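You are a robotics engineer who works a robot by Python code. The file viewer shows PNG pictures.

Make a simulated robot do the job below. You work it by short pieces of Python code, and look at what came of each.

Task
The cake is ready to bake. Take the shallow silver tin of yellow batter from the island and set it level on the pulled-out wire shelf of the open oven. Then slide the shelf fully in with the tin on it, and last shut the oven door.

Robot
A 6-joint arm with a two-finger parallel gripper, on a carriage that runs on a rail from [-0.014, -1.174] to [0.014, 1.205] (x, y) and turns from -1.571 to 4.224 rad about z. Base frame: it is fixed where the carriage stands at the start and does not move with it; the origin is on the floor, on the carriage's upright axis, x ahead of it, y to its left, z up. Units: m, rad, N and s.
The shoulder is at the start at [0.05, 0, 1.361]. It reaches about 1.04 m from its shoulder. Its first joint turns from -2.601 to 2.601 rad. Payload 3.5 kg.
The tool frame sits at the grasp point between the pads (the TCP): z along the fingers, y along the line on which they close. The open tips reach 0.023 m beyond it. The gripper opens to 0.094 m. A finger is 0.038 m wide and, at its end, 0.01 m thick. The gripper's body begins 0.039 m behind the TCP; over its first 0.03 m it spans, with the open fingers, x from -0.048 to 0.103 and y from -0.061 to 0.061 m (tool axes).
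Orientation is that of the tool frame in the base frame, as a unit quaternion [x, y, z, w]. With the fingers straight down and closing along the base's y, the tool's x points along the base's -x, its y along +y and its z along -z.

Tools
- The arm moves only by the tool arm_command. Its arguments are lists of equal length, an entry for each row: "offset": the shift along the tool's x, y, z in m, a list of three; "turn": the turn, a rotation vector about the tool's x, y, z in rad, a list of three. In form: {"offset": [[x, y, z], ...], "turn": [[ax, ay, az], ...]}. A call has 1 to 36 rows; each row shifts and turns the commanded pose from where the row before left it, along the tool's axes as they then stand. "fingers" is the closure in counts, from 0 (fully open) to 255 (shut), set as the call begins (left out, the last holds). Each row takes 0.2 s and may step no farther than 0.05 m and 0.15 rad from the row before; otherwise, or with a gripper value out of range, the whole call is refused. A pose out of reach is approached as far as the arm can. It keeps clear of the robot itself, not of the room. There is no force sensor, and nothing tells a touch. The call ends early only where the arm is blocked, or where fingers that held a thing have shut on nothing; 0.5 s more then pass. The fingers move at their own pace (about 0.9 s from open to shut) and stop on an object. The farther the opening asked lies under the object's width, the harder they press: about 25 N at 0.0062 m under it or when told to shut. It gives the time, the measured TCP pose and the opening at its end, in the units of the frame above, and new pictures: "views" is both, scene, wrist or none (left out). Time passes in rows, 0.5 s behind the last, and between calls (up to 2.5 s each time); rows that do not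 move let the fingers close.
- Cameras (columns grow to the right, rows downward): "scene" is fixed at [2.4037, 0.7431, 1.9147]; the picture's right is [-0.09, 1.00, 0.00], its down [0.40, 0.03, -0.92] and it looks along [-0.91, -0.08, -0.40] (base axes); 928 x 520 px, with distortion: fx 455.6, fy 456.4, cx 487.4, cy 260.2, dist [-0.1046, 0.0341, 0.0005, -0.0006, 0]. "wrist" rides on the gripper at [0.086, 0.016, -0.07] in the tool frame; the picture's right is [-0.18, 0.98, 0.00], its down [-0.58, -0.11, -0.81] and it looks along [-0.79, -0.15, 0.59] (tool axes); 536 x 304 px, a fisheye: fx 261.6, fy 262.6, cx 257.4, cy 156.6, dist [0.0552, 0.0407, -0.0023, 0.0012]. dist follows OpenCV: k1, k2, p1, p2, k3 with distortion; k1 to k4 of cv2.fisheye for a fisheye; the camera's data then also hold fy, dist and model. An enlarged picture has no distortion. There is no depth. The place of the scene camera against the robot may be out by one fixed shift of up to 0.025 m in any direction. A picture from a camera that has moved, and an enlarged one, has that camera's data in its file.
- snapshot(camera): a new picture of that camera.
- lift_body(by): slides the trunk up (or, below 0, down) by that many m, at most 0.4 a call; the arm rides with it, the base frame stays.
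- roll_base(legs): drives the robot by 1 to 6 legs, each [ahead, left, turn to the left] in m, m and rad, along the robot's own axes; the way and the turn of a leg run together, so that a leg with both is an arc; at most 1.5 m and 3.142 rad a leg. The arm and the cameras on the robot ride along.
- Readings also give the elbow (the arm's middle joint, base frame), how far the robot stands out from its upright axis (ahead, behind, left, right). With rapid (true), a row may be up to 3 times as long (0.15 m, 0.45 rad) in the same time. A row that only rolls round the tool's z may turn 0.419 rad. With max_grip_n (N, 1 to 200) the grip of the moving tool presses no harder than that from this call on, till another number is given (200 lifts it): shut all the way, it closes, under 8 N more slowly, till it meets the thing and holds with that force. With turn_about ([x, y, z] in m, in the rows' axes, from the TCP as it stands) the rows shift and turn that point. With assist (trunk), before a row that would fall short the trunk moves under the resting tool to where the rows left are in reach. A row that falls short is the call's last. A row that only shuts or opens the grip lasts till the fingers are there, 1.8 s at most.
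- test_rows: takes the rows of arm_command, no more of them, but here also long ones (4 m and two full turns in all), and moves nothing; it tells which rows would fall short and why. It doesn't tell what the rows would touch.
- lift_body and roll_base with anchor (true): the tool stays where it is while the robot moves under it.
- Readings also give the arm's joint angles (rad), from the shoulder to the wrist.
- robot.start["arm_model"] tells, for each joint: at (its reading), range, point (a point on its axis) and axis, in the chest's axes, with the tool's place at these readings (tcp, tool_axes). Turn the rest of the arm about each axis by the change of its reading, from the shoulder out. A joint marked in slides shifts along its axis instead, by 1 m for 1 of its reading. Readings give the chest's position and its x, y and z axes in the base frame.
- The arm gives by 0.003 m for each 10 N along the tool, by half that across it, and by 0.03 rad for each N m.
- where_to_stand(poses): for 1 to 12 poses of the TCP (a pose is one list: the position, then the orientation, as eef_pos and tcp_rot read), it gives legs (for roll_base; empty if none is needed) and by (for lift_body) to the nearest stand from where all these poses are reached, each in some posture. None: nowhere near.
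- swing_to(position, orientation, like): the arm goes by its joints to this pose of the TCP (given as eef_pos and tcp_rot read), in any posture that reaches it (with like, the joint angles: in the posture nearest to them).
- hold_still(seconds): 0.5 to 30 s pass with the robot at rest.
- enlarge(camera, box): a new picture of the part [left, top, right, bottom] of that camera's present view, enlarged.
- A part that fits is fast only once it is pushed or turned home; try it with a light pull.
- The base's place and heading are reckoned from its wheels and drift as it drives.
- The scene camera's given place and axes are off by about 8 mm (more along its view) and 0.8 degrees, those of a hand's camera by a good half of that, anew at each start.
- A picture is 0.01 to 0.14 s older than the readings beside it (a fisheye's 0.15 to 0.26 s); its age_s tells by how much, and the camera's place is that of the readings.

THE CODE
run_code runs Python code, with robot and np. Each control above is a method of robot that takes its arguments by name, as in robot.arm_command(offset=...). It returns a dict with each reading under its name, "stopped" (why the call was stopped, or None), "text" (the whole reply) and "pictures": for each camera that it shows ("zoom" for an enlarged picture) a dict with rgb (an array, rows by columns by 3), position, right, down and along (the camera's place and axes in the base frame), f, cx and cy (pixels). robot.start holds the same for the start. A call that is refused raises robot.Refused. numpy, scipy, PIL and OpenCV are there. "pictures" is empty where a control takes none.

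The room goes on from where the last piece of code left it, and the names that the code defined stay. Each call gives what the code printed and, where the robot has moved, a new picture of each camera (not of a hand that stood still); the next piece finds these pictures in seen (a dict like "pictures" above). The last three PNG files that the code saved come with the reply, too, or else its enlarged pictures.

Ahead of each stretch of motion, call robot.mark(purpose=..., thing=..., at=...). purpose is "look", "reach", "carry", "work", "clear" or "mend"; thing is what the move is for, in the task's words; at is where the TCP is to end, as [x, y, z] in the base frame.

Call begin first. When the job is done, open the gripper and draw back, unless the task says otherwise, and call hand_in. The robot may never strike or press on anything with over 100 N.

Request:
begin()

```text
The code runs in /workdir/runs/start0.
time_s: 0.0
eef_pos: [0.3432, -0.42, 1.1903]
tcp_rot: [0.0, 1.0, -0.001, -0.001]
finger_gap: 0.0941
joint angles: [0.962, 0.0, 0.056, 0.056, 0.0, -1.571, -0.962]
elbow: [0.2862, -0.3376, 1.3598]
trunk travel left (down, up): [-0.886, 0.084]
robot x, y, heading: [0.0008, 0.0007, 0.008]
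stands out: [0.395, 0.287, 1.417, 1.386]
chest position: [-0.0, 0.0006, 1.3609]
chest axes: [[1.0, 0.0, 0.0], [0.0, 1.0, 0.0], [0.0, 0.0, 1.0]]
at 0 s; pictures: scene, wrist
```

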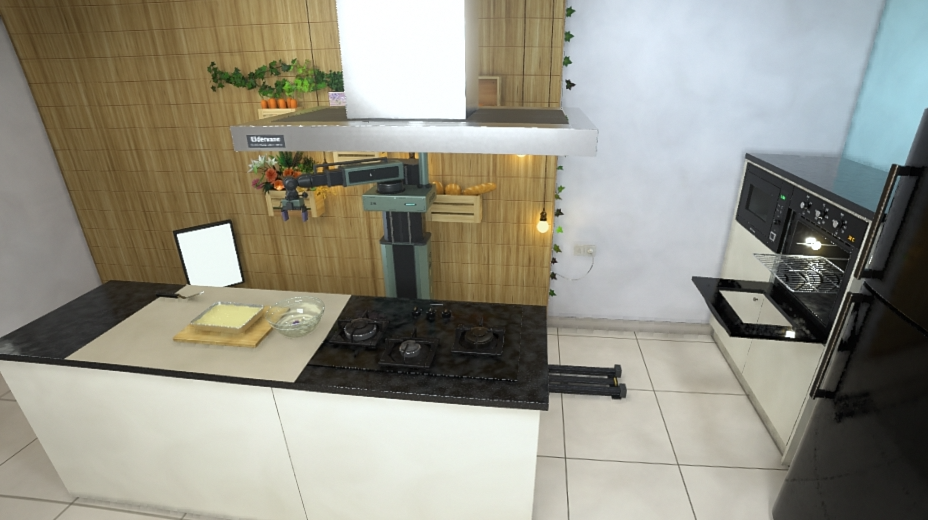

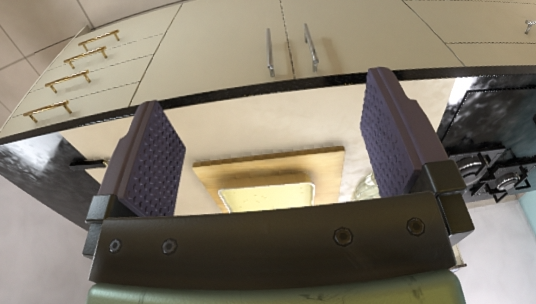

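```python
import json
s=robot.start
for k,v in s.items():
    if k!='pictures': print(k, v)
for c,p in s['pictures'].items():
    print(c,{k:v for k,v in p.items() if k!='rgb'})
z1=robot.enlarge(camera='scene',box=[160,270,340,370])
z2=robot.enlarge(camera='scene',box=[670,170,900,370])
z3=robot.enlarge(camera='scene',box=[250,130,470,310])
print(z1['text'])
print({k:v for k,v in z1['pictures']['zoom'].items() if k!='rgb'})
```

```text
stopped None
text time_s: 0.0
eef_pos: [0.3432, -0.42, 1.1903]
tcp_rot: [0.0, 1.0, -0.001, -0.001]
finger_gap: 0.0941
joint angles: [0.962, 0.0, 0.056, 0.056, 0.0, -1.571, -0.962]
elbow: [0.2862, -0.3376, 1.3598]
trunk travel left (down, up): [-0.886, 0.084]
robot x, y, heading: [0.0008, 0.0007, 0.008]
stands out: [0.395, 0.287, 1.417, 1.386]
chest position: [-0.0, 0.0006, 1.3609]
chest axes: [[1.0, 0.0, 0.0], [0.0, 1.0, 0.0], [0.0, 0.0, 1.0]]
time_s 0.0
eef_pos [0.3432, -0.42, 1.1903]
tcp_rot [0.0, 1.0, -0.001, -0.001]
finger_gap 0.0941
joint angles [0.962, 0.0, 0.056, 0.056, 0.0, -1.571, -0.962]
elbow [0.2862, -0.3376, 1.3598]
trunk travel left (down, up) [-0.886, 0.084]
robot x, y, heading [0.0008, 0.0007, 0.008]
stands out [0.395, 0.287, 1.417, 1.386]
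chest position [-0.0, 0.0006, 1.3609]
chest axes [[1.0, 0.0, 0.0], [0.0, 1.0, 0.0], [0.0, 0.0, 1.0]]
arm_model {'at': [0.96133, 0.0, 0.05637, 0.05637, 0.0, -1.5708, -0.96133], 'range': [[-2.56563, 2.56563], [0.0, 0.0], [0.0, 0.24435], [0.0, 0.24435], [-2.86234, 2.86234], [-2.00713, 2.00713], [-3.00197, 3.00197]], 'point': [[0.05, 0.0, -0.11], [0.05, 0.0, 0.0], [0.2425, -0.2758, 0.0], [0.2862, -0.3384, 0.0], [0.2862, -0.3384, 0.0], [0.3435, -0.4204, 0.0], [0.3435, -0.4204, -0.065]], 'axis': [[0.0, 0.0, -1.0], [0.0, 0.0, 0.0], [0.5724, -0.82, 0.0], [0.5724, -0.82, 0.0], [0.5724, -0.82, 0.0], [-0.82, -0.5724, 0.0001], [-0.0001, 0.0, -1.0]], 'slides': [False, False, True, True, False, False, False], 'tcp': [0.3435, -0.4204, -0.172], 'tool_axes': [[-1.0, 0.0, 0.0001], [0.0, 1.0, 0.0], [-0.0001, 0.0, -1.0]]}
scene {'position': array([2.4037, 0.7431, 1.9147]), 'right': array([-0.0865,  0.9963,  0.    ]), 'down': array([ 0.3999,  0.0347, -0.9159]), 'along': array([-0.9125, -0.0792, -0.4014]), 'f': 455.6, 'cx': 487.4, 'cy': 260.2, 'fy': 456.4, 'dist': array([-0.1046,  0.0341,  0.0005, -0.0006,  0.    ]), 'model': 'radial', 'age_s': 0.103}
wrist {'position': array([ 0.2576, -0.405 ,  1.259 ]), 'right': array([0.1837, 0.983 , 0.0021]), 'down': array([ 0.5818, -0.1105,  0.8058]), 'along': array([ 0.7923, -0.1468, -0.5922]), 'f': 261.6, 'cx': 257.4, 'cy': 156.6, 'fy': 262.6, 'dist': array([ 0.0552,  0.0407, -0.0023,  0.0012]), 'model': 'fisheye', 'age_s': 0.2}
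4.73 times; it has an f, cx and cy of its own
{'position': array([2.4037, 0.7431, 1.9147]), 'right': array([-0.0865,  0.9963,  0.    ]), 'down': array([ 0.3999,  0.0347, -0.9159]), 'along': array([-0.9125, -0.0792, -0.4014]), 'f': 2155.6, 'cx': 1632.5, 'cy': -37.3, 'age_s': 0.103}
at 0 s; pictures: 002_zoom.png, 003_zoom.png, 004_zoom.png
```

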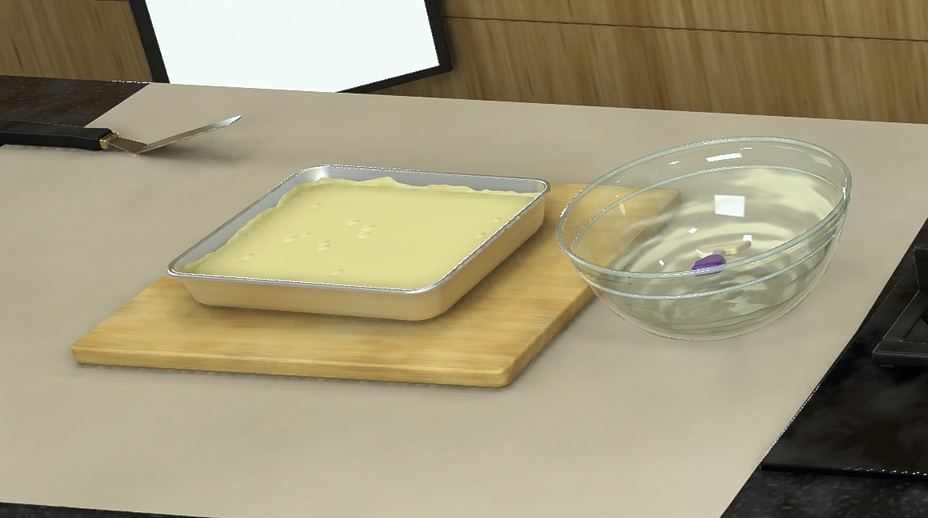

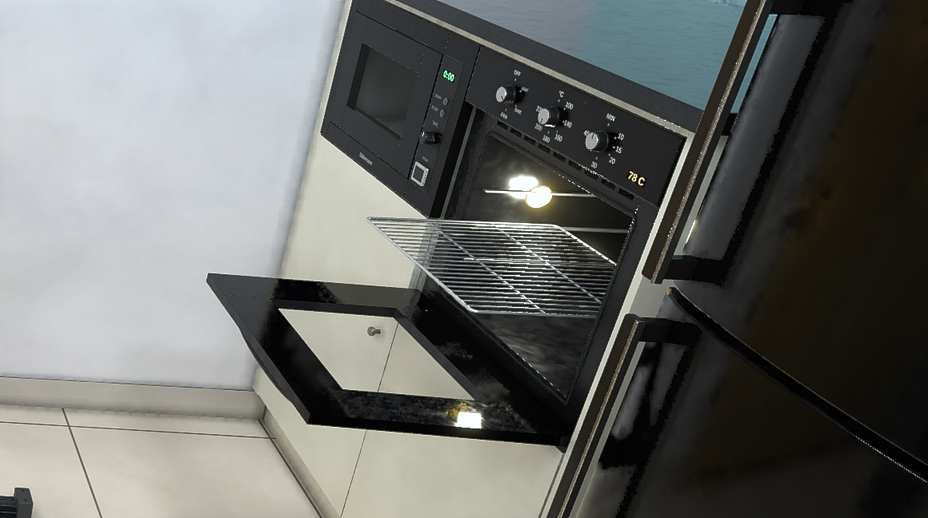

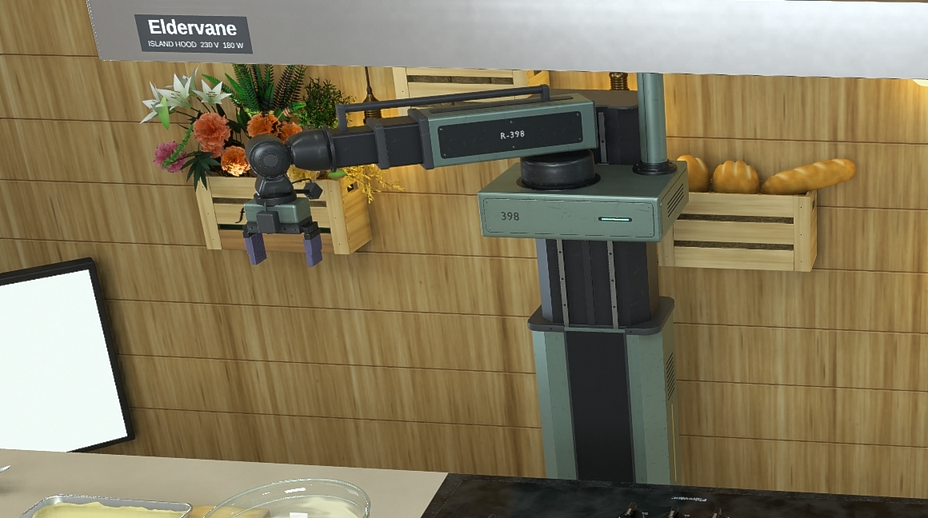

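```python
import cv2
from PIL import Image, ImageDraw
from scipy.spatial.transform import Rotation as R
from scipy.optimize import least_squares
np.set_printoptions(precision=4,suppress=True)
def KD(p):
    K=np.array([[p['f'],0,p['cx']],[0,p.get('fy',p['f']),p['cy']],[0,0,1.]])
    return K
def Rc(p): return np.stack([p['right'],p['down'],p['along']],1)
def ray(p,uv):
    K=KD(p); uv=np.array(uv,float).reshape(-1,1,2)
    m=p.get('model')
    if m=='fisheye': n=cv2.fisheye.undistortPoints(uv,K,np.array(p['dist'],float))
    elif m: n=cv2.undistortPointsIter(uv,K,np.array(p['dist'],float),None,None,(3,100,1e-9))
    else: n=(uv-[K[0,2],K[1,2]])/[K[0,0],K[1,1]]
    n=n.reshape(2); d=Rc(p)@np.array([n[0],n[1],1.]); return d/np.linalg.norm(d)
def onp(p,uv,val,ax=2):
    d=ray(p,uv); o=np.array(p['position']); return o+d*(val-o[ax])/d[ax]
def proj(p,P):
    P=np.atleast_2d(np.array(P,float)); c=(P-p['position'])@Rc(p); K=KD(p); m=p.get('model')
    if m=='fisheye':
        r=np.hypot(c[:,0],c[:,1]); th=np.arctan2(r,c[:,2]); k=p['dist']
        td=th*(1+k[0]*th**2+k[1]*th**4+k[2]*th**6+k[3]*th**8)
        return np.stack([K[0,0]*td*c[:,0]/r+K[0,2],K[1,1]*td*c[:,1]/r+K[1,2]],1)
    elif m: return cv2.projectPoints(c,np.zeros(3),np.zeros(3),K,np.array(p['dist'],float))[0].reshape(-1,2)
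    return c[:,:2]/c[:,2:]*[K[0,0],K[1,1]]+[K[0,2],K[1,2]]
def tri(obs):
    A=np.zeros((3,3));b=np.zeros(3);L=[]
    for p,uv in obs:
        d=ray(p,uv);o=np.array(p['position']);M=np.eye(3)-np.outer(d,d);A+=M;b+=M@o;L.append((M,o))
    X=np.linalg.solve(A,b); return X,[round(float(np.linalg.norm(M@(X-o))),4) for M,o in L]
def zoom(cam,box): return robot.enlarge(camera=cam,box=box)['pictures']['zoom']
S0=s['pictures']['scene'];W0=s['pictures']['wrist']
Z1=z1['pictures']['zoom'];Z2=z2['pictures']['zoom'];Z3=z3['pictures']['zoom']
ZW=zoom('wrist',[180,130,370,230])
Z4=zoom('scene',[180,290,280,346])
Z5=zoom('scene',[740,230,860,310])
print({k:v for k,v in ZW.items() if k!='rgb'})
```

```text
{'position': array([ 0.2576, -0.405 ,  1.259 ]), 'right': array([0.1837, 0.983 , 0.0021]), 'down': array([ 0.5818, -0.1105,  0.8058]), 'along': array([ 0.7923, -0.1468, -0.5922]), 'f': 693.4, 'cx': 214.6, 'cy': 200.4, 'age_s': 0.2}
at 0 s; pictures: 005_zoom.png, 006_zoom.png, 007_zoom.png
```

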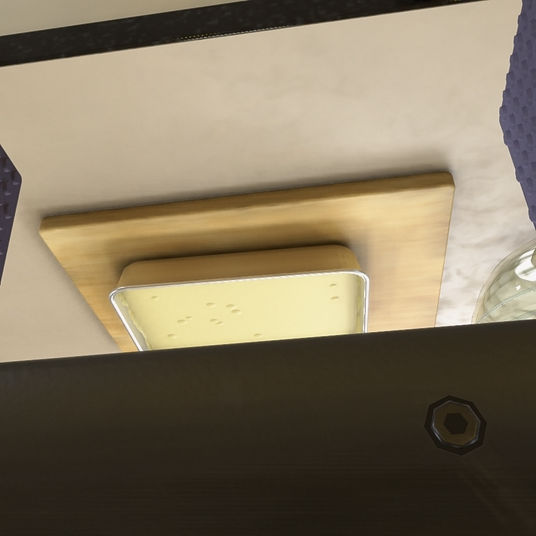

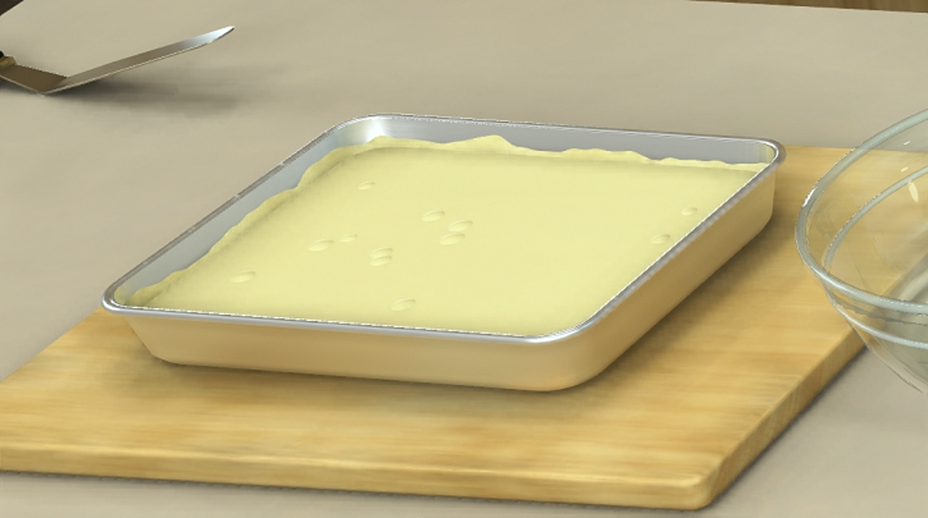

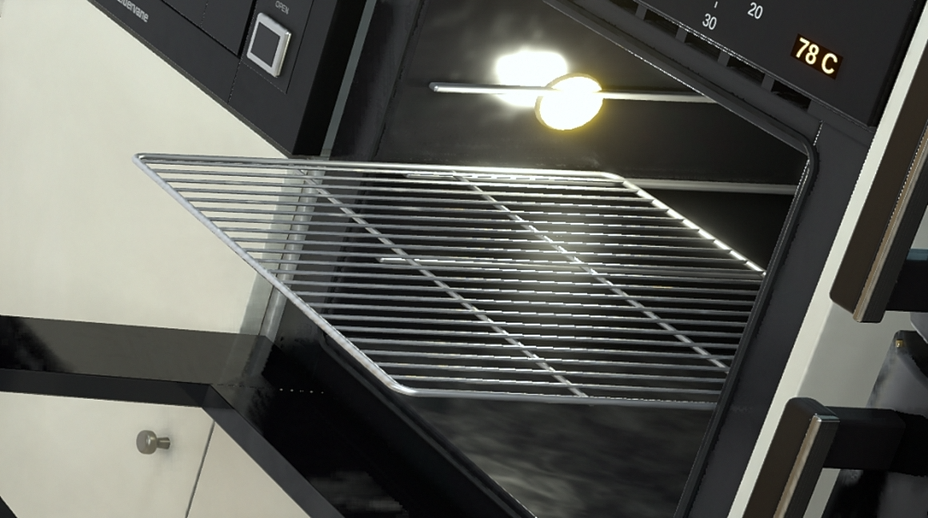

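```python
pairs=[((155,298),(366,186)),((335,285),(689,211)),((335,297),(661,238)),((257,335),(403,304)),((172,335),(243,277)),((210,304),(433,216)),((229,306),(461,226)),((236,311),(453,239))]
for a,b in pairs: print(tri([(ZW,a),(Z4,b)]))
# gripper tips
tcp=np.array(s['eef_pos'])
print(proj(Z3,[tcp+[0,-0.052,-0.023],tcp+[0,0.052,-0.023],[0.3435,-0.42,1.361],[0.05,0,1.361],[0.05,0,1.251]]))
Z6=zoom('scene',[265,165,345,230])
print(proj(Z6,[tcp+[0,-0.052,-0.023],tcp+[0,0.052,-0.023],[0.3435,-0.42,1.361],W0['position']]))
Z7=zoom('scene',[520,330,680,420])
Image.fromarray(W0['rgb']).resize((1608,912),Image.LANCZOS).save('w0.png')
Image.fromarray(Z6['rgb']).save('z6.png');Image.fromarray(Z7['rgb']).save('z7.png')
```

```text
(array([ 0.8333, -0.5727,  0.9403]), [0.0033, 0.0033])
(array([ 0.8397, -0.4001,  0.9396]), [0.0022, 0.0022])
(array([ 0.8642, -0.4007,  0.9388]), [0.0017, 0.0017])
(array([ 0.9343, -0.4866,  0.9391]), [0.0024, 0.0024])
(array([ 0.9194, -0.5767,  0.9392]), [0.0037, 0.0037])
(array([ 0.8563, -0.5228,  0.9394]), [0.0028, 0.0028])
(array([ 0.8632, -0.5045,  0.9392]), [0.002, 0.002])
(array([ 0.8757, -0.4999,  0.9392]), [0.0025, 0.0025])
[[254.4739 274.3602]
 [310.4639 276.0148]
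 [262.8932 168.877 ]
 [550.1103 135.0458]
 [555.1272 191.1444]]
[[306.8256 472.9803]
 [461.1625 477.5413]
 [330.0333 182.215 ]
 [443.9639 301.675 ]]
at 0 s; pictures: w0.png, z6.png, z7.png
```

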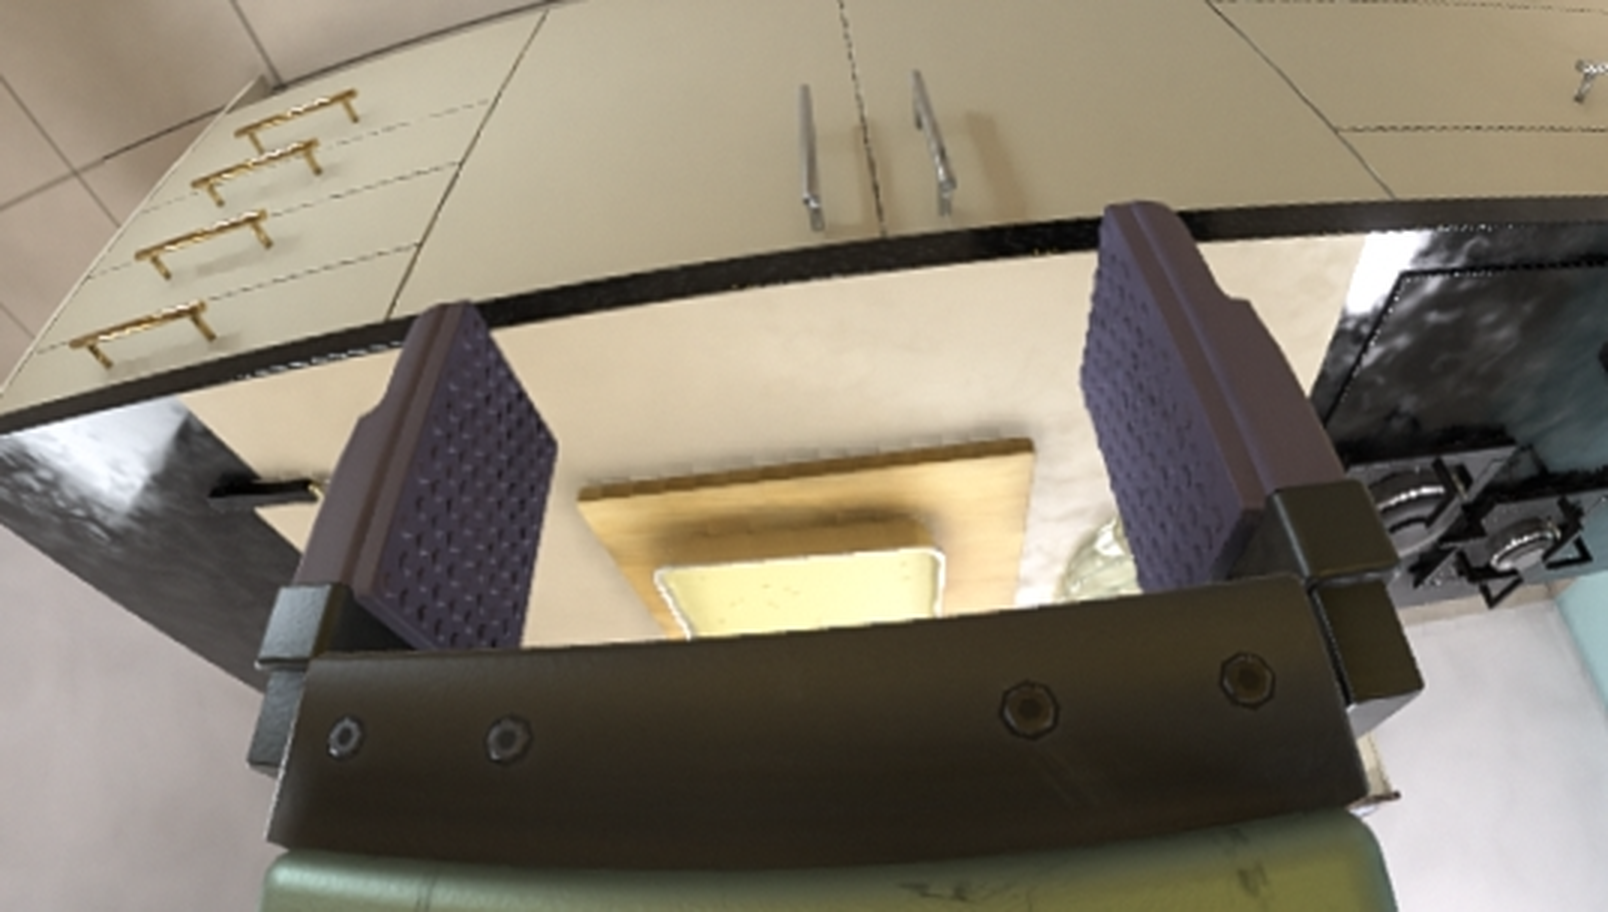

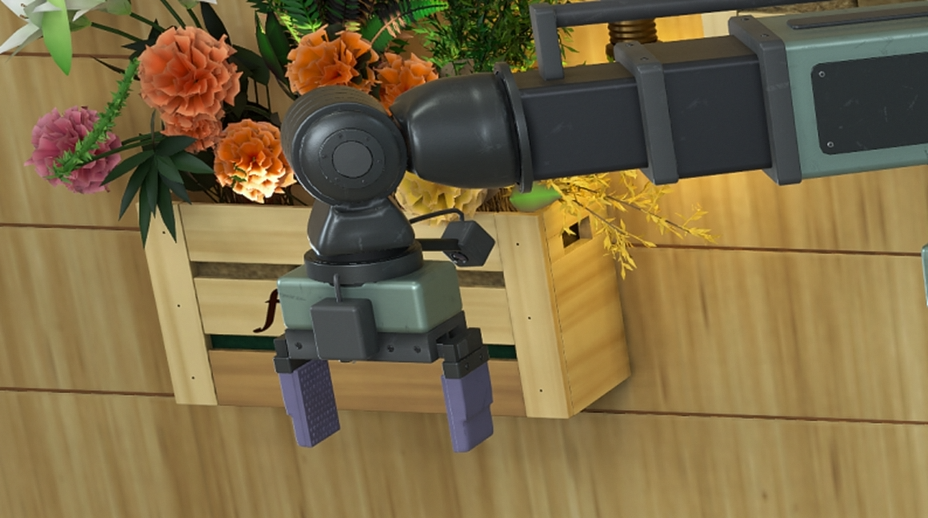

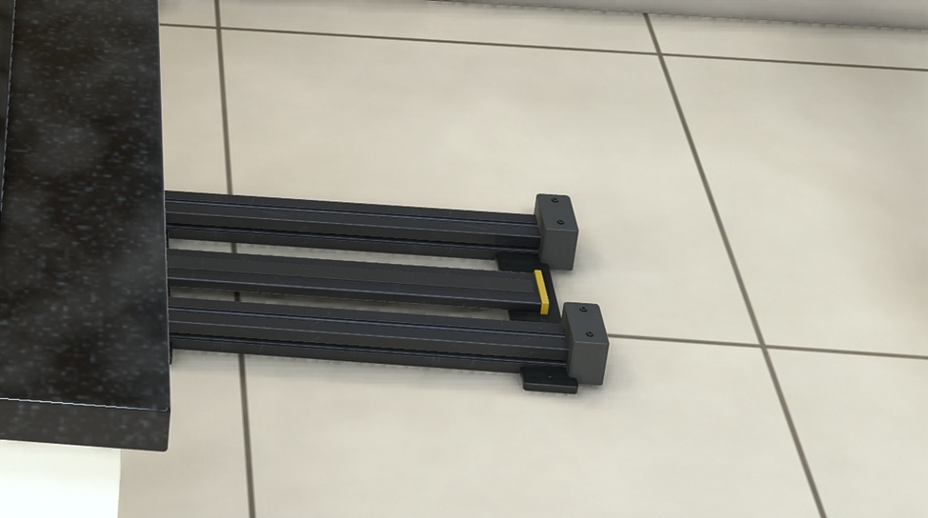

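```python
lsd=cv2.createLineSegmentDetector()
segs=[]
tiles=[]
for x0 in range(0,928-231,174):
    for y0 in range(0,520-129,130):
        try: p=zoom('scene',[x0,y0,x0+232,y0+130])
        except Exception as e: print(e); continue
        tiles.append(p)
        g=cv2.cvtColor(p['rgb'],cv2.COLOR_RGB2GRAY)
        L=lsd.detect(g)[0]
        if L is None: continue
        for l in L.reshape(-1,4):
            ln=np.hypot(l[2]-l[0],l[3]-l[1])
            if ln>110:
                a=ray(p,l[:2]);b=ray(p,l[2:]);n=np.cross(a,b);ang=np.linalg.norm(n)
                segs.append((n/ang,ang,a,b))
print(len(segs))
N=np.array([q[0] for q in segs]);A_=np.array([q[1] for q in segs])
rv=np.zeros(3)
for thr in [0.035,0.02,0.01,0.005,0.004]:
    Nn=R.from_rotvec(rv).apply(N);k=np.abs(Nn).argmin(1);e=np.abs(Nn).min(1);m=e<thr
    f=lambda v:(R.from_rotvec(v).apply(N[m])[np.arange(m.sum()),k[m]])*A_[m]/0.1
    rv=least_squares(f,rv,loss='soft_l1',f_scale=0.001).x
    print(thr,m.sum(),np.bincount(k[m]),rv,np.std(f(rv)))
im=Image.fromarray(S0['rgb']).resize((1856,1040));d=ImageDraw.Draw(im)
for q,mm,kk in zip(segs,m,k):
    uv=proj(S0,[S0['position']+q[2],S0['position']+q[3]])*2
    d.line(uv.ravel().tolist(),fill=['red','lime','blue'][kk] if mm else 'yellow',width=2)
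im.save('lines.png')
```

```text
390
0.035 357 [ 56 225  76] [ 0.0039 -0.004   0.0167] 0.001990808122339253
0.02 357 [ 56 225  76] [ 0.0039 -0.004   0.0167] 0.001990808122339253
0.01 351 [ 53 222  76] [ 0.0039 -0.004   0.0167] 0.0016217872133428488
0.005 339 [ 53 213  73] [ 0.0039 -0.004   0.0167] 0.0011213661521827644
0.004 339 [ 53 213  73] [ 0.0039 -0.004   0.0167] 0.0011213661521827644
at 0 s; pictures: lines.png
```

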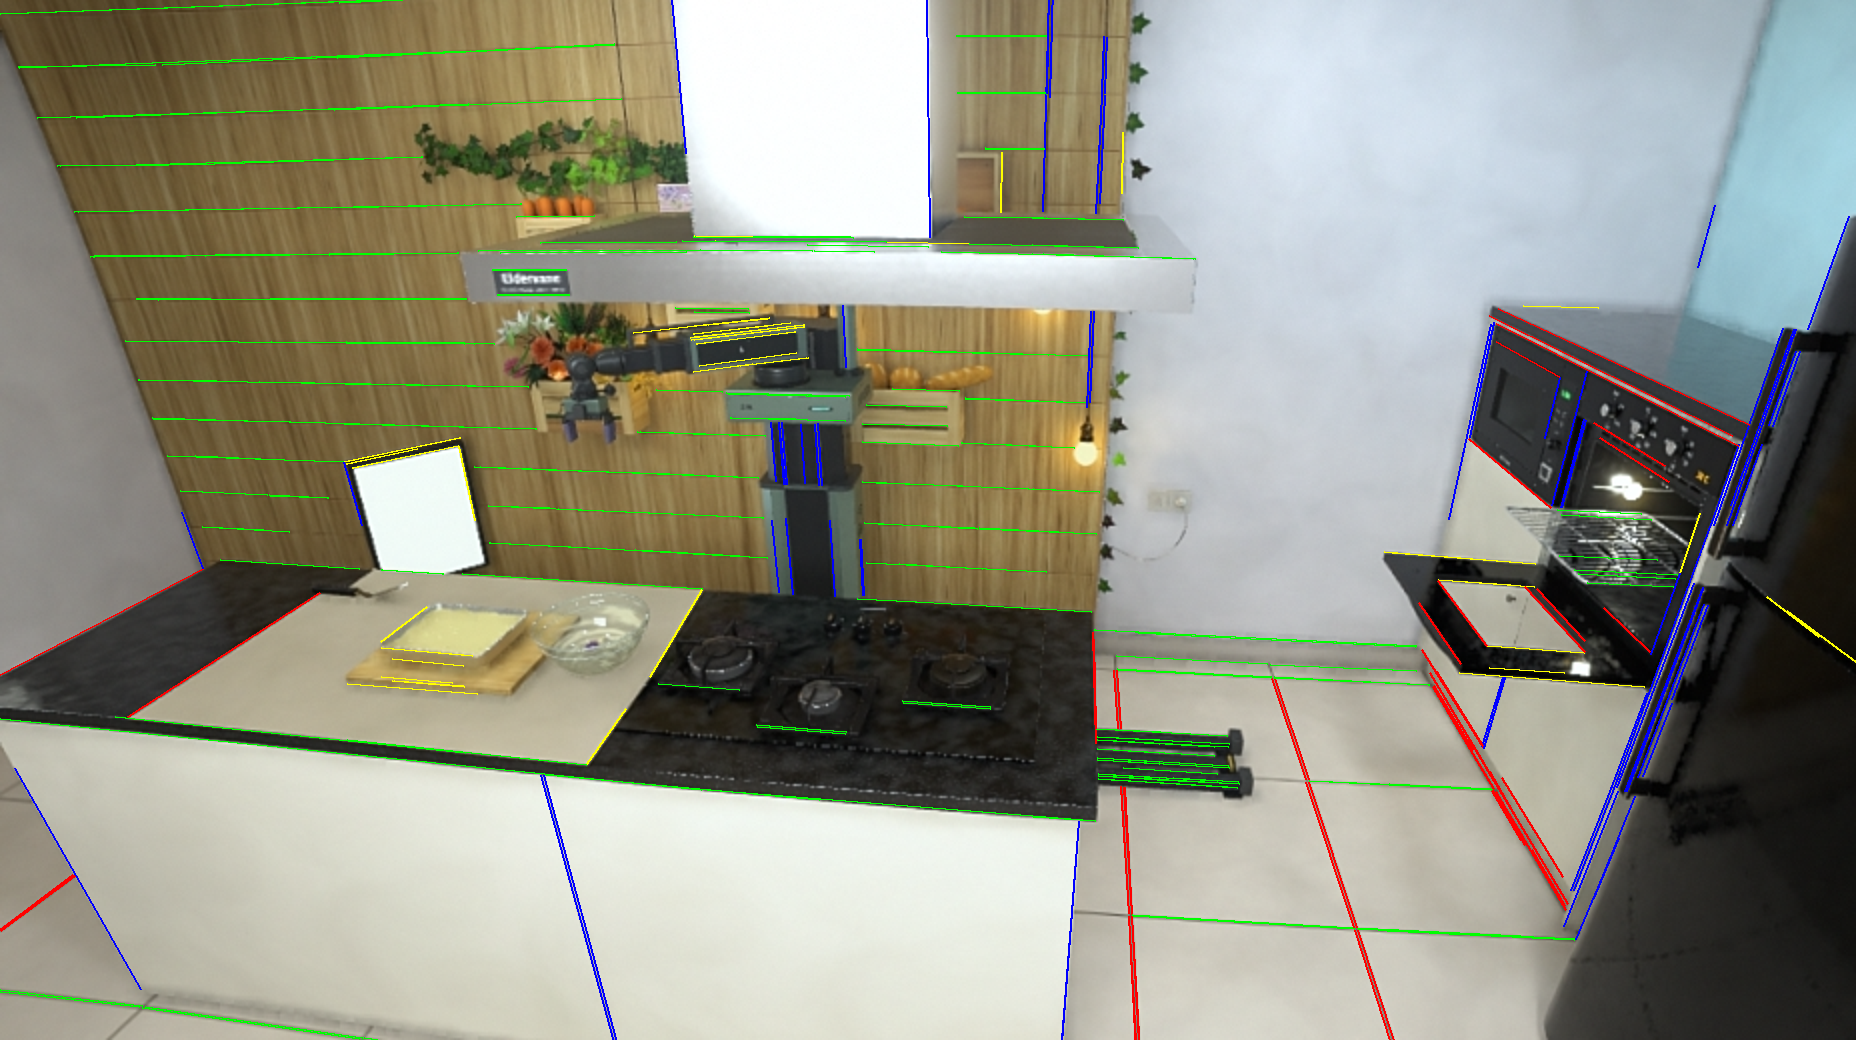

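```python
YAW=-0.0118
Rroom=R.from_rotvec([0,0,YAW])
Rfix=Rroom*R.from_rotvec(rv)
shift=np.zeros(3)
def fs(p,sh=None):
    q=dict(p); sh=shift if sh is None else sh
    for k_ in('right','down','along'): q[k_]=Rfix.apply(p[k_])
    q['position']=np.array(p['position'])+sh; return q
def crop(p,box,sc,name,pts=None):
    im=Image.fromarray(p['rgb']).crop(box).resize((int((box[2]-box[0])*sc),int((box[3]-box[1])*sc)),Image.BICUBIC)
    if pts is not None:
        d=ImageDraw.Draw(im)
        for u,v in pts:
            u=(u+.5-box[0])*sc;v=(v+.5-box[1])*sc;d.ellipse([u-1.5,v-1.5,u+1.5,v+1.5],fill='red')
    im.save(name)
tips=[tcp+[sx*0.019,y,-0.023] for sx in(1,-1) for y in(-0.057,-0.047,0.047,0.057)]
print(proj(fs(Z6),tips))
crop(Z6,[260,300,520,500],4,'a.png',proj(fs(Z6),tips))
crop(Z7,[470,180,640,400],4,'b.png')
crop(W0,[0,0,536,304],3,'c.png',proj(W0,tips))
for uv,z in[((524,390),0),((577,393),0),((603,385),0),((573,270),0),((538,272),.03),((546,307),.03),((538,272),.05),((546,307),.05)]: print(uv,onp(fs(Z7),uv,z))
```

```text
[[298.5615 459.0962]
 [313.4182 459.6127]
 [453.6003 464.4855]
 [468.5698 465.0059]
 [327.9316 440.1211]
 [342.5749 440.623 ]
 [480.7356 445.3581]
 [495.4884 445.8637]]
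(524, 390) [0.1446 1.3204 0.    ]
(577, 393) [0.144  1.3784 0.    ]
(603, 385) [0.1279 1.4098 0.    ]
(573, 270) [-0.0728  1.4122  0.    ]
(538, 272) [-0.0264  1.3602  0.03  ]
(546, 307) [0.0364 1.359  0.03  ]
(538, 272) [-0.0006  1.3537  0.05  ]
(546, 307) [0.0615 1.3524 0.05  ]
at 0 s; pictures: a.png, b.png, c.png
```

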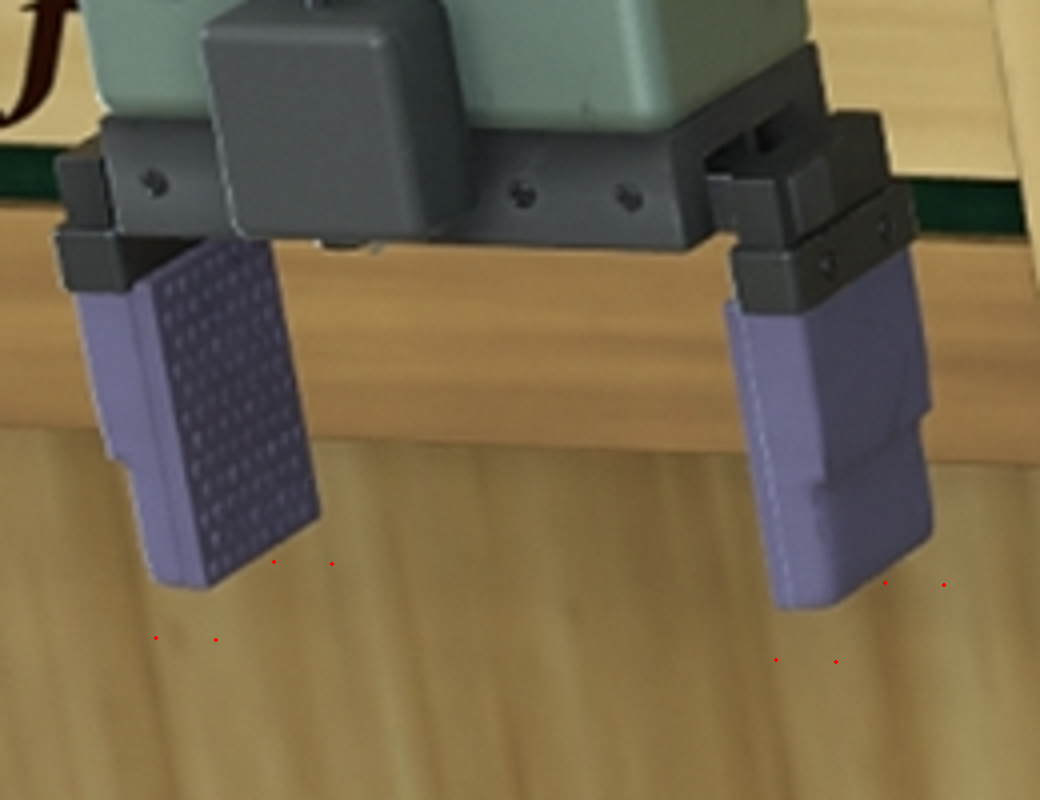

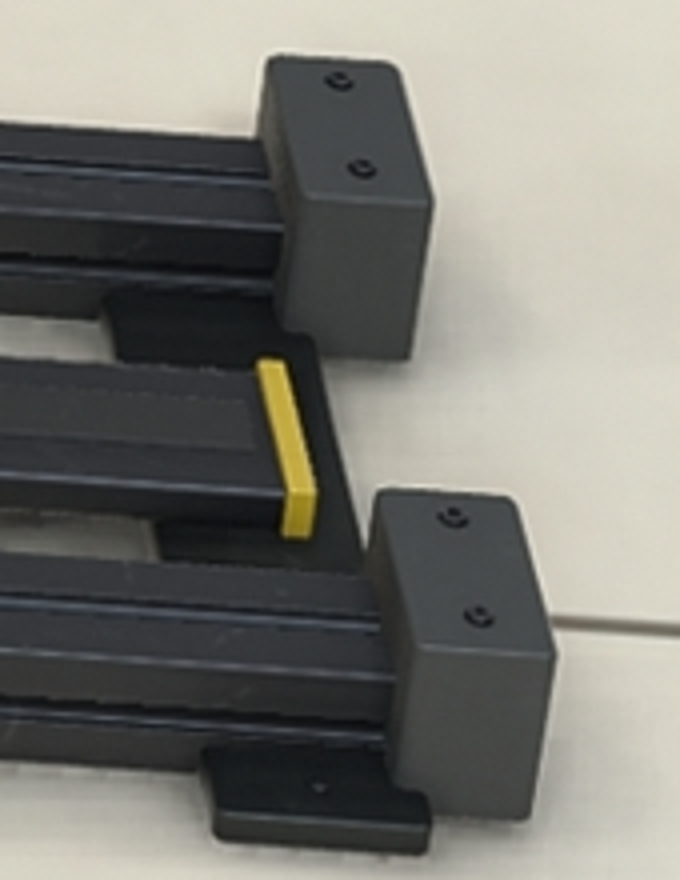

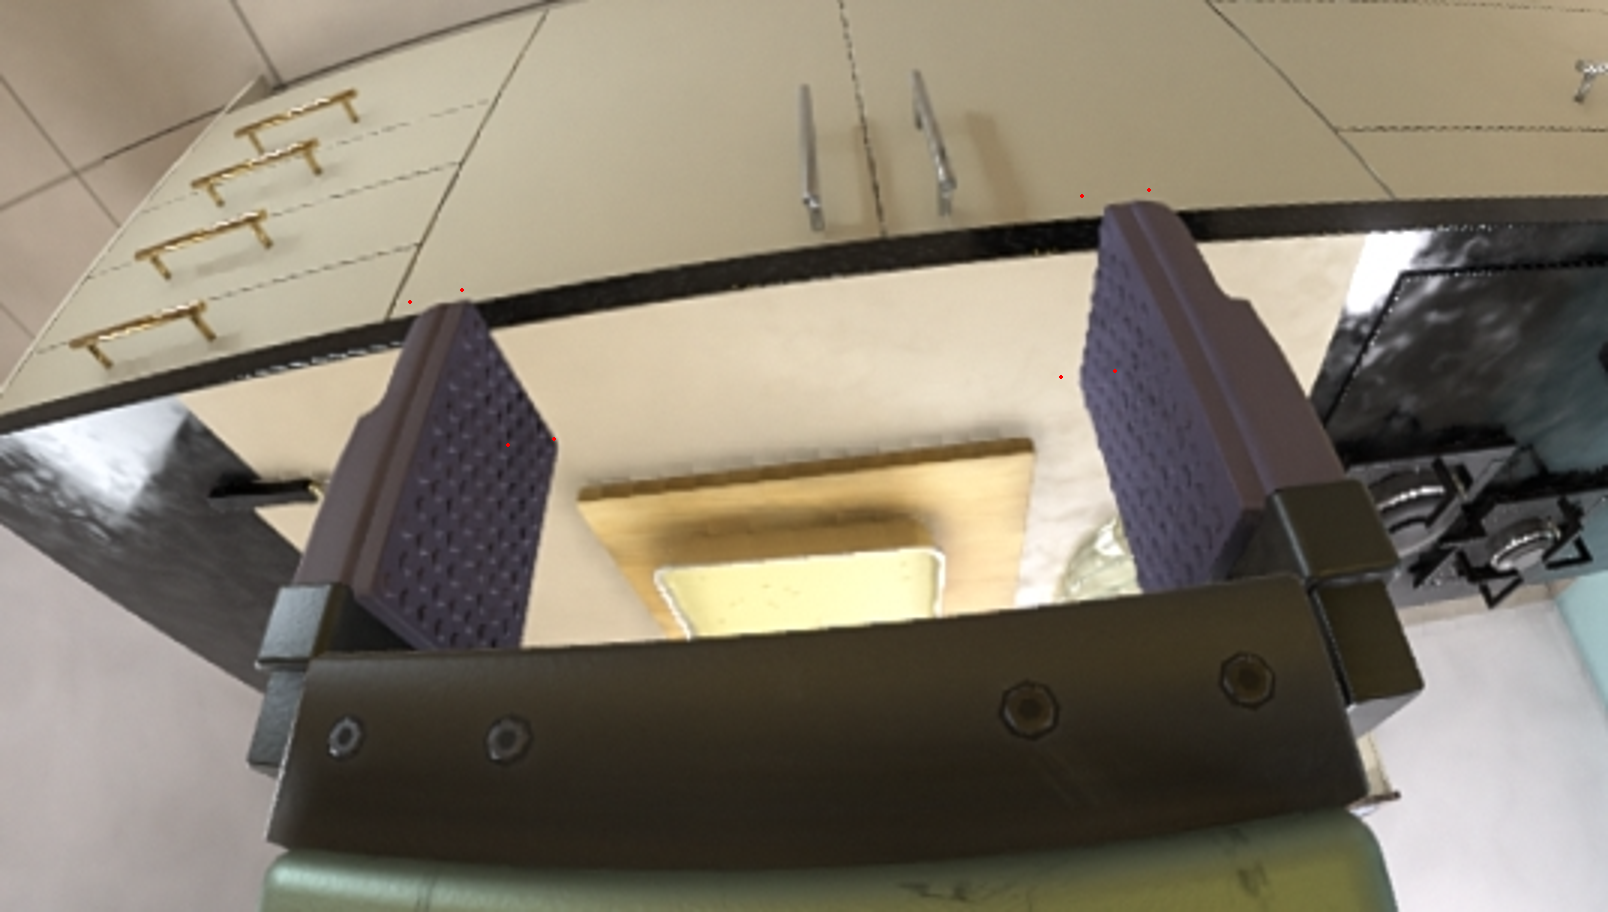

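```python
def res(sh):
    p=fs(Z6,sh);r=[]
    ob=[(260+208/4,300+589/4),(260+778/4,300+609/4),(260+321/4,300+515/4)]
    P=[tcp+[.019,-.047,-.023],tcp+[.019,.047,-.023],tcp+[-.019,-.047,-.023]]
    r+=list(((proj(p,P)-np.array(ob)+.5)/1.5).ravel())
    q=fs(Z7,sh)
    a=onp(q,(602.5,385),0);t=onp(q,(609,343),a[0],0);b=onp(q,(570,195),t[2])
    r+=[((a[0]+b[0])/2-0.0165)/0.003,(a[1]-1.415)/0.005]
    return np.array(r)
o=least_squares(res,np.zeros(3));print(o.x,o.fun);shift=o.x
for a,b in pairs: print(tri([(ZW,a),(fs(Z4),b)]))
# island height: front face bottom at floor
Z8=zoom('scene',[0,420,180,520]);Z9=zoom('scene',[700,350,860,490]);Z10=zoom('scene',[680,260,840,360])
```

```text
[ 0.0169  0.009  -0.0027] [ 0.6026 -0.0414 -1.5621 -0.1769  1.0912 -0.1567 -0.6909  0.456 ]
(array([ 0.8549, -0.5761,  0.925 ]), [0.001, 0.001])
(array([ 0.8638, -0.3984,  0.9252]), [0.0005, 0.0005])
(array([ 0.8885, -0.3989,  0.9247]), [0.0002, 0.0002])
(array([ 0.958 , -0.4869,  0.9253]), [0.0011, 0.0011])
(array([ 0.9418, -0.5794,  0.9247]), [0.0009, 0.0009])
(array([ 0.8788, -0.5246,  0.9245]), [0.0009, 0.0009])
(array([ 0.886 , -0.5057,  0.9245]), [0.0014, 0.0014])
(array([ 0.8987, -0.5009,  0.9247]), [0.0009, 0.0009])
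at 0 s; pictures: 030_zoom.png, 031_zoom.png, 032_zoom.png
```

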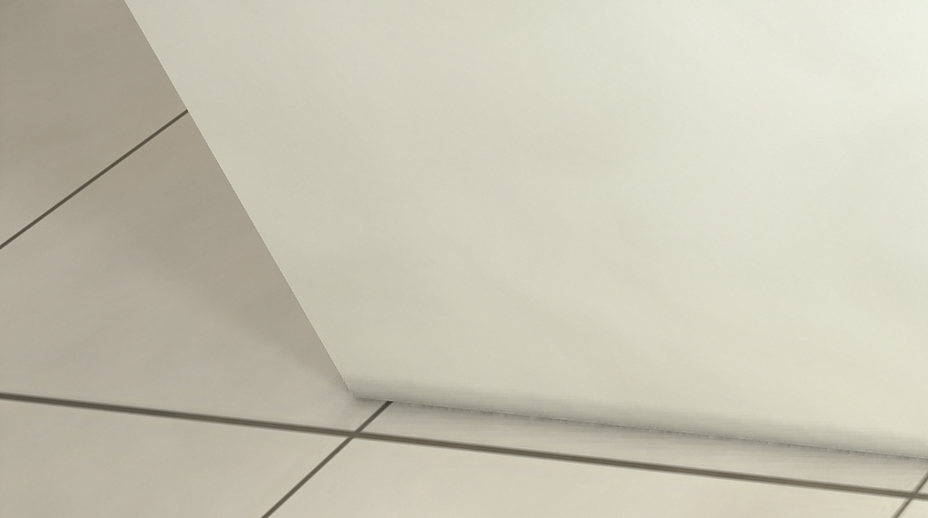

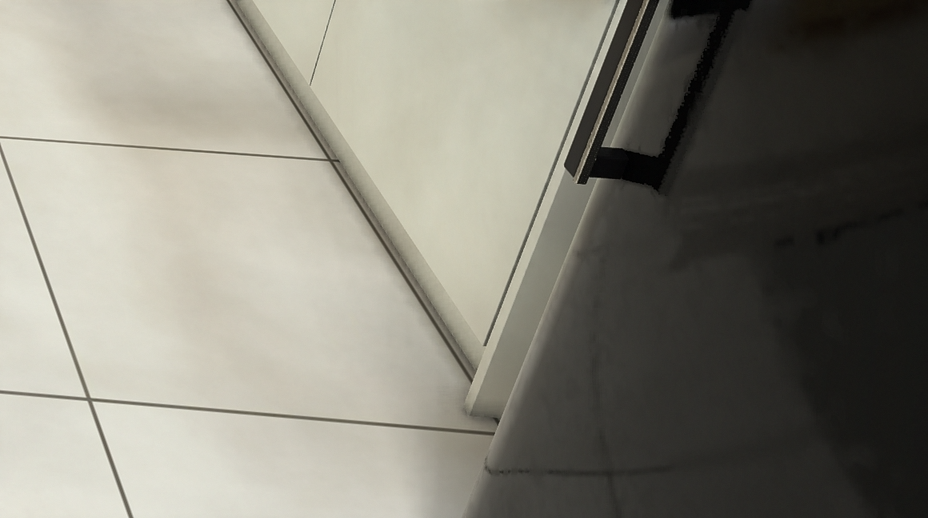

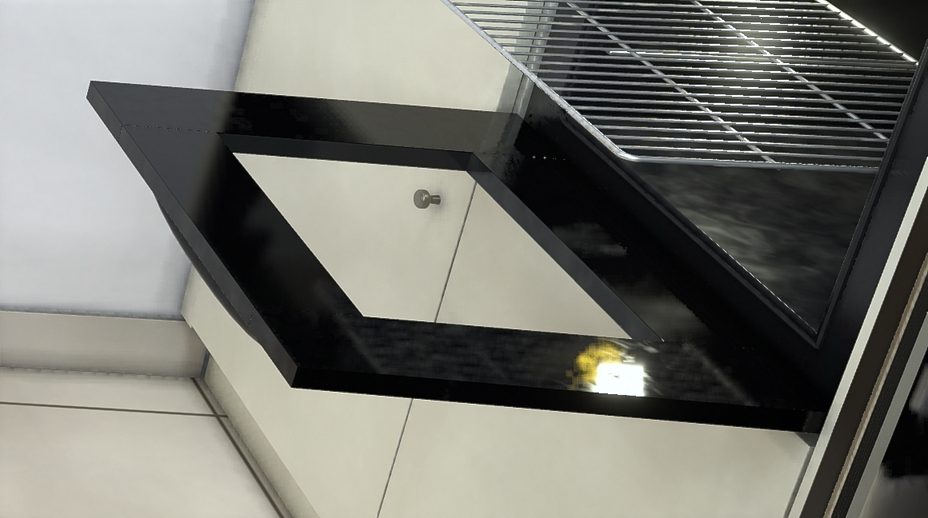

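```python
def rm(p):
    q=dict(p)
    for k_ in('right','down','along','position'): q[k_]=Rroom.inv().apply(p[k_])
    return q
def fr(p): return rm(fs(p))
print('island floor corner',onp(fr(Z8),(355,397),0))
a=onp(fr(Z9),(467,412),0);print('oven cab side panel front floor',a, onp(fr(Z9),(464,404),0))
print('plinth',onp(fr(Z9),(340,160),0))
for zc in(0.88,0.885,0.9):
    print(zc,'island corners',onp(fr(Z7),(169,409),zc),onp(fr(S0),(546,305),zc),onp(fr(S0),(109,280),zc), 'wrist edge',onp(rm(ZW),(0,66),zc),onp(rm(ZW),(490,0),zc))
Z11=zoom('scene',[740,140,900,270]);Z12=zoom('scene',[780,280,880,360]);Z13=zoom('scene',[185,295,235,335])
```

```text
island floor corner [ 1.2011 -1.4029  0.    ]
oven cab side panel front floor [ 0.6046  2.1728 -0.    ] [0.5898 2.1758 0.    ]
plinth [0.0429 2.2275 0.    ]
0.88 island corners [1.2298 0.8647 0.88  ] [0.5702 0.8638 0.88  ] [ 0.5781 -1.4402  0.88  ] wrist edge [ 0.58   -0.6156  0.88  ] [ 0.5814 -0.2715  0.88  ]
0.885 island corners [1.2355 0.8643 0.885 ] [0.5791 0.8634 0.885 ] [ 0.587  -1.4295  0.885 ] wrist edge [ 0.5758 -0.6128  0.885 ] [ 0.5772 -0.2732  0.885 ]
0.9 island corners [1.2527 0.8631 0.9   ] [0.6059 0.8622 0.9   ] [ 0.6136 -1.3972  0.9   ] wrist edge [ 0.5632 -0.6043  0.9   ] [ 0.5645 -0.2783  0.9   ]
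at 0 s; pictures: 033_zoom.png, 034_zoom.png, 035_zoom.png
```

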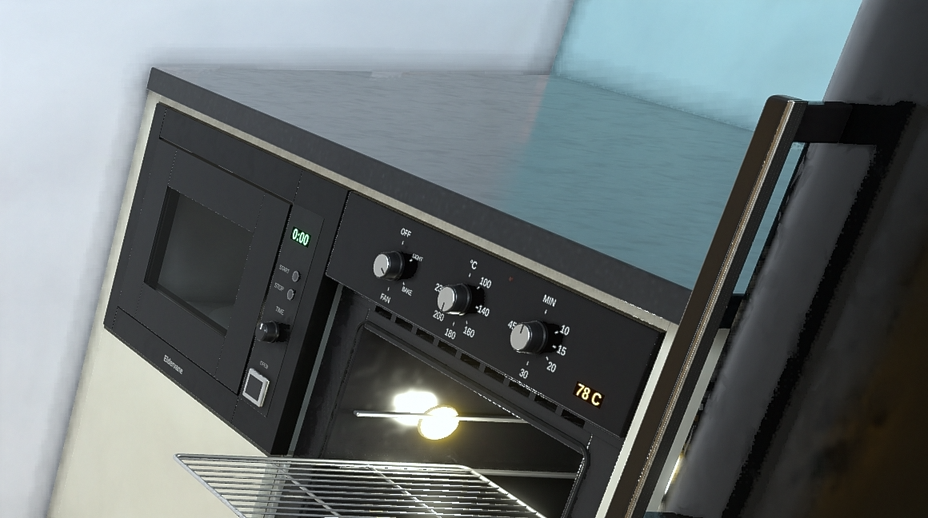

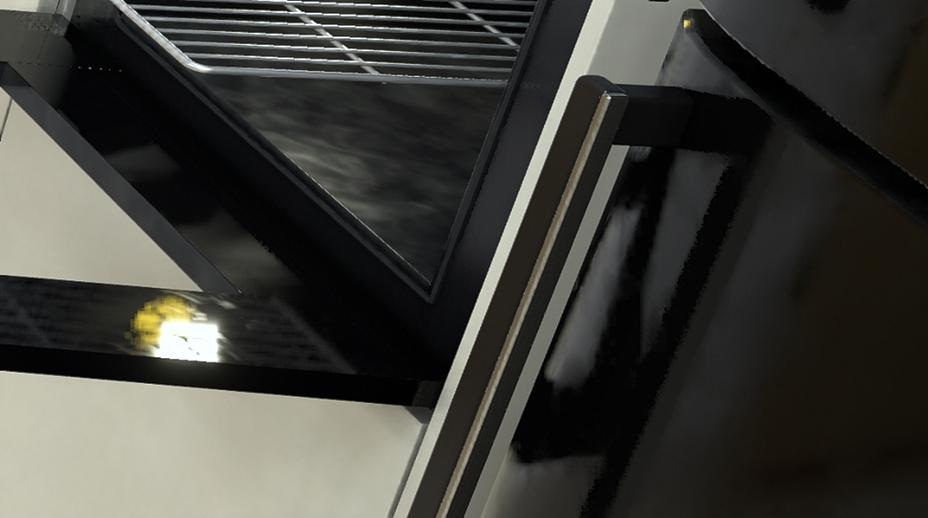

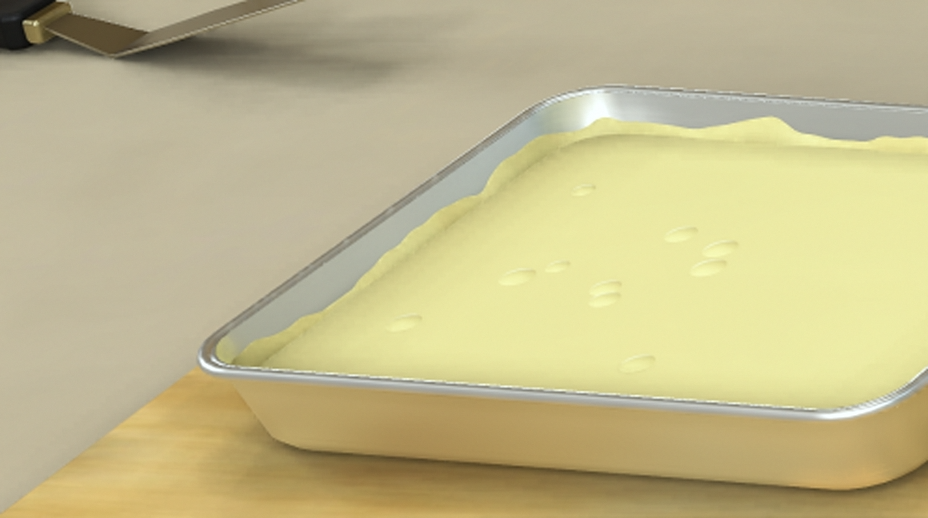

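```python
def sdf(P,c,yaw,a,b,r):
    q=(np.atleast_2d(P)[:,:2]-c)@np.array([[np.cos(yaw),-np.sin(yaw)],[np.sin(yaw),np.cos(yaw)]])
    d=np.abs(q)-[a-r,b-r]
    return np.linalg.norm(np.maximum(d,0),axis=1)+np.minimum(d.max(1),0)-r
def rr(c,yaw,a,b,r,z,n=6,m=12):
    pts=[]
    cs=[(1,1),(-1,1),(-1,-1),(1,-1)]
    for i,(sx,sy) in enumerate(cs):
        arc=[np.array([sx*(a-r)+r*np.cos(t),sy*(b-r)+r*np.sin(t)]) for t in np.linspace(i*np.pi/2,(i+1)*np.pi/2,n)]
        pts+=arc
        sx2,sy2=cs[(i+1)%4];t=(i+1)*np.pi/2
        nx=np.array([sx2*(a-r)+r*np.cos(t),sy2*(b-r)+r*np.sin(t)])
        pts+=[arc[-1]+(nx-arc[-1])*u for u in np.linspace(0,1,m)[1:-1]]
    q=np.array(pts)@np.array([[np.cos(yaw),np.sin(yaw)],[-np.sin(yaw),np.cos(yaw)]])+c
    return np.c_[q,np.full(len(q),z)]
rimS=[(106,298),(115,308),(135,311),(300,324),(450,335),(530,340),(565,334),(590,319),(680,243),(765,172),(781,153),(770,142),(740,138),(600,128),(450,118),(385,114),(355,118),(335,128),(220,211),(120,283)]
rimW=[(111,296),(116,289),(130,287),(240,278),(345,270),(362,273),(367,283),(366,325),(125,324),(138,347)]
def res(x):
    c=x[:2];yaw,a,b,r,z=x[2:]
    P=[onp(fs(Z4),u,z) for u in rimS]+[onp(ZW,u,z) for u in rimW]
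    return sdf(np.array(P),c,yaw,a,b,r)
o=least_squares(res,[0.9,-0.5,0,.12,.12,.02,.94]);print(o.x,np.abs(o.fun).max());T=o.x
botS=[(155,357),(175,364),(300,373),(450,384),(545,391),(580,383),(610,362),(700,288),(760,232),(771,217)]
botW=[(126,267),(138,261),(240,252),(330,244),(347,247)]
def res2(x):
    a,b,r,z=x
    P=[onp(fs(Z4),u,z) for u in botS]+[onp(ZW,u,z) for u in botW]
    return sdf(np.array(P),T[:2],T[2],a,b,r)
o=least_squares(res2,[.11,.11,.02,.9]);print(o.x,np.abs(o.fun).max());B=o.x
M=np.r_[rr(T[:2],*T[2:]),rr(T[:2],T[2],*B)]
crop(Z4,[80,90,820,420],2,'a.png',proj(fs(Z4),M));crop(ZW,[20,150,480,370],3,'b.png',proj(ZW,M))
for u in[(72,348),(508,376),(681,190)]:print('board',onp(fs(Z1),u,0.9))
for u in[(39,230),(454,184)]:print('boardW',onp(ZW,u,0.9))
for yy in(2.175,2.19):
    print(yy)
    for n_,p,u in[('panel TL',Z11,(349,191)),('panel BL',Z11,(327,277)),('panel TR',Z11,(664,332)),('panel BR',Z11,(621,437)),('top L',Z11,(151,68))]: print(n_,onp(fr(p),u,yy,1))
for yy in(2.2,2.215):
    for n_,p,u in[('cav TR',Z11,(585,450)),('cav TL',Z11,(366,322)),('cav BR',Z12,(430,288))]: print(n_,onp(fr(p),u,yy,1))
for xx in(0.585,):
    for n_,p,u in[('door tip top',Z10,(298,368)),('door tip bot',Z10,(292,387)),('door hinge top',Z10,(808,409)),('door hinge bot',Z10,(800,432))]: print(n_,onp(fr(p),u,xx,0))
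```

```text
[ 0.9042 -0.4924 -0.0336  0.0943  0.1216  0.0206  0.938 ] 0.00200229510217537
[0.086  0.1143 0.0235 0.9042] 0.0014900809386315626
board [ 1.0527 -0.6576  0.9   ]
board [ 1.056  -0.2797  0.9   ]
board [ 0.7566 -0.2882  0.9   ]
boardW [ 0.7531 -0.6625  0.9   ]
boardW [ 0.7527 -0.2902  0.9   ]
2.175
panel TL [-0.0204  2.175   1.3425]
panel BL [-0.0127  2.175   1.2223]
panel TR [0.5868 2.175  1.3454]
panel BR [0.5835 2.175  1.2255]
top L [-0.6752  2.175   1.3923]
2.19
panel TL [-0.0465  2.19    1.3364]
panel BL [-0.0388  2.19    1.2149]
panel TR [0.5672 2.19   1.3393]
panel BR [0.5639 2.19   1.2181]
top L [-0.7084  2.19    1.3867]
cav TR [0.5089 2.2    1.1802]
cav TL [0.06   2.2    1.1816]
cav BR [0.5117 2.2    0.8089]
cav TR [0.4888 2.215  1.1725]
cav TL [0.0352 2.215  1.1738]
cav BR [0.4917 2.215  0.7973]
door tip top [0.585  1.7222 0.7882]
door tip bot [0.585  1.7214 0.7676]
door hinge top [0.585  2.1612 0.7761]
door hinge bot [0.585  2.1619 0.7515]
at 0 s; pictures: a.png, b.png
```

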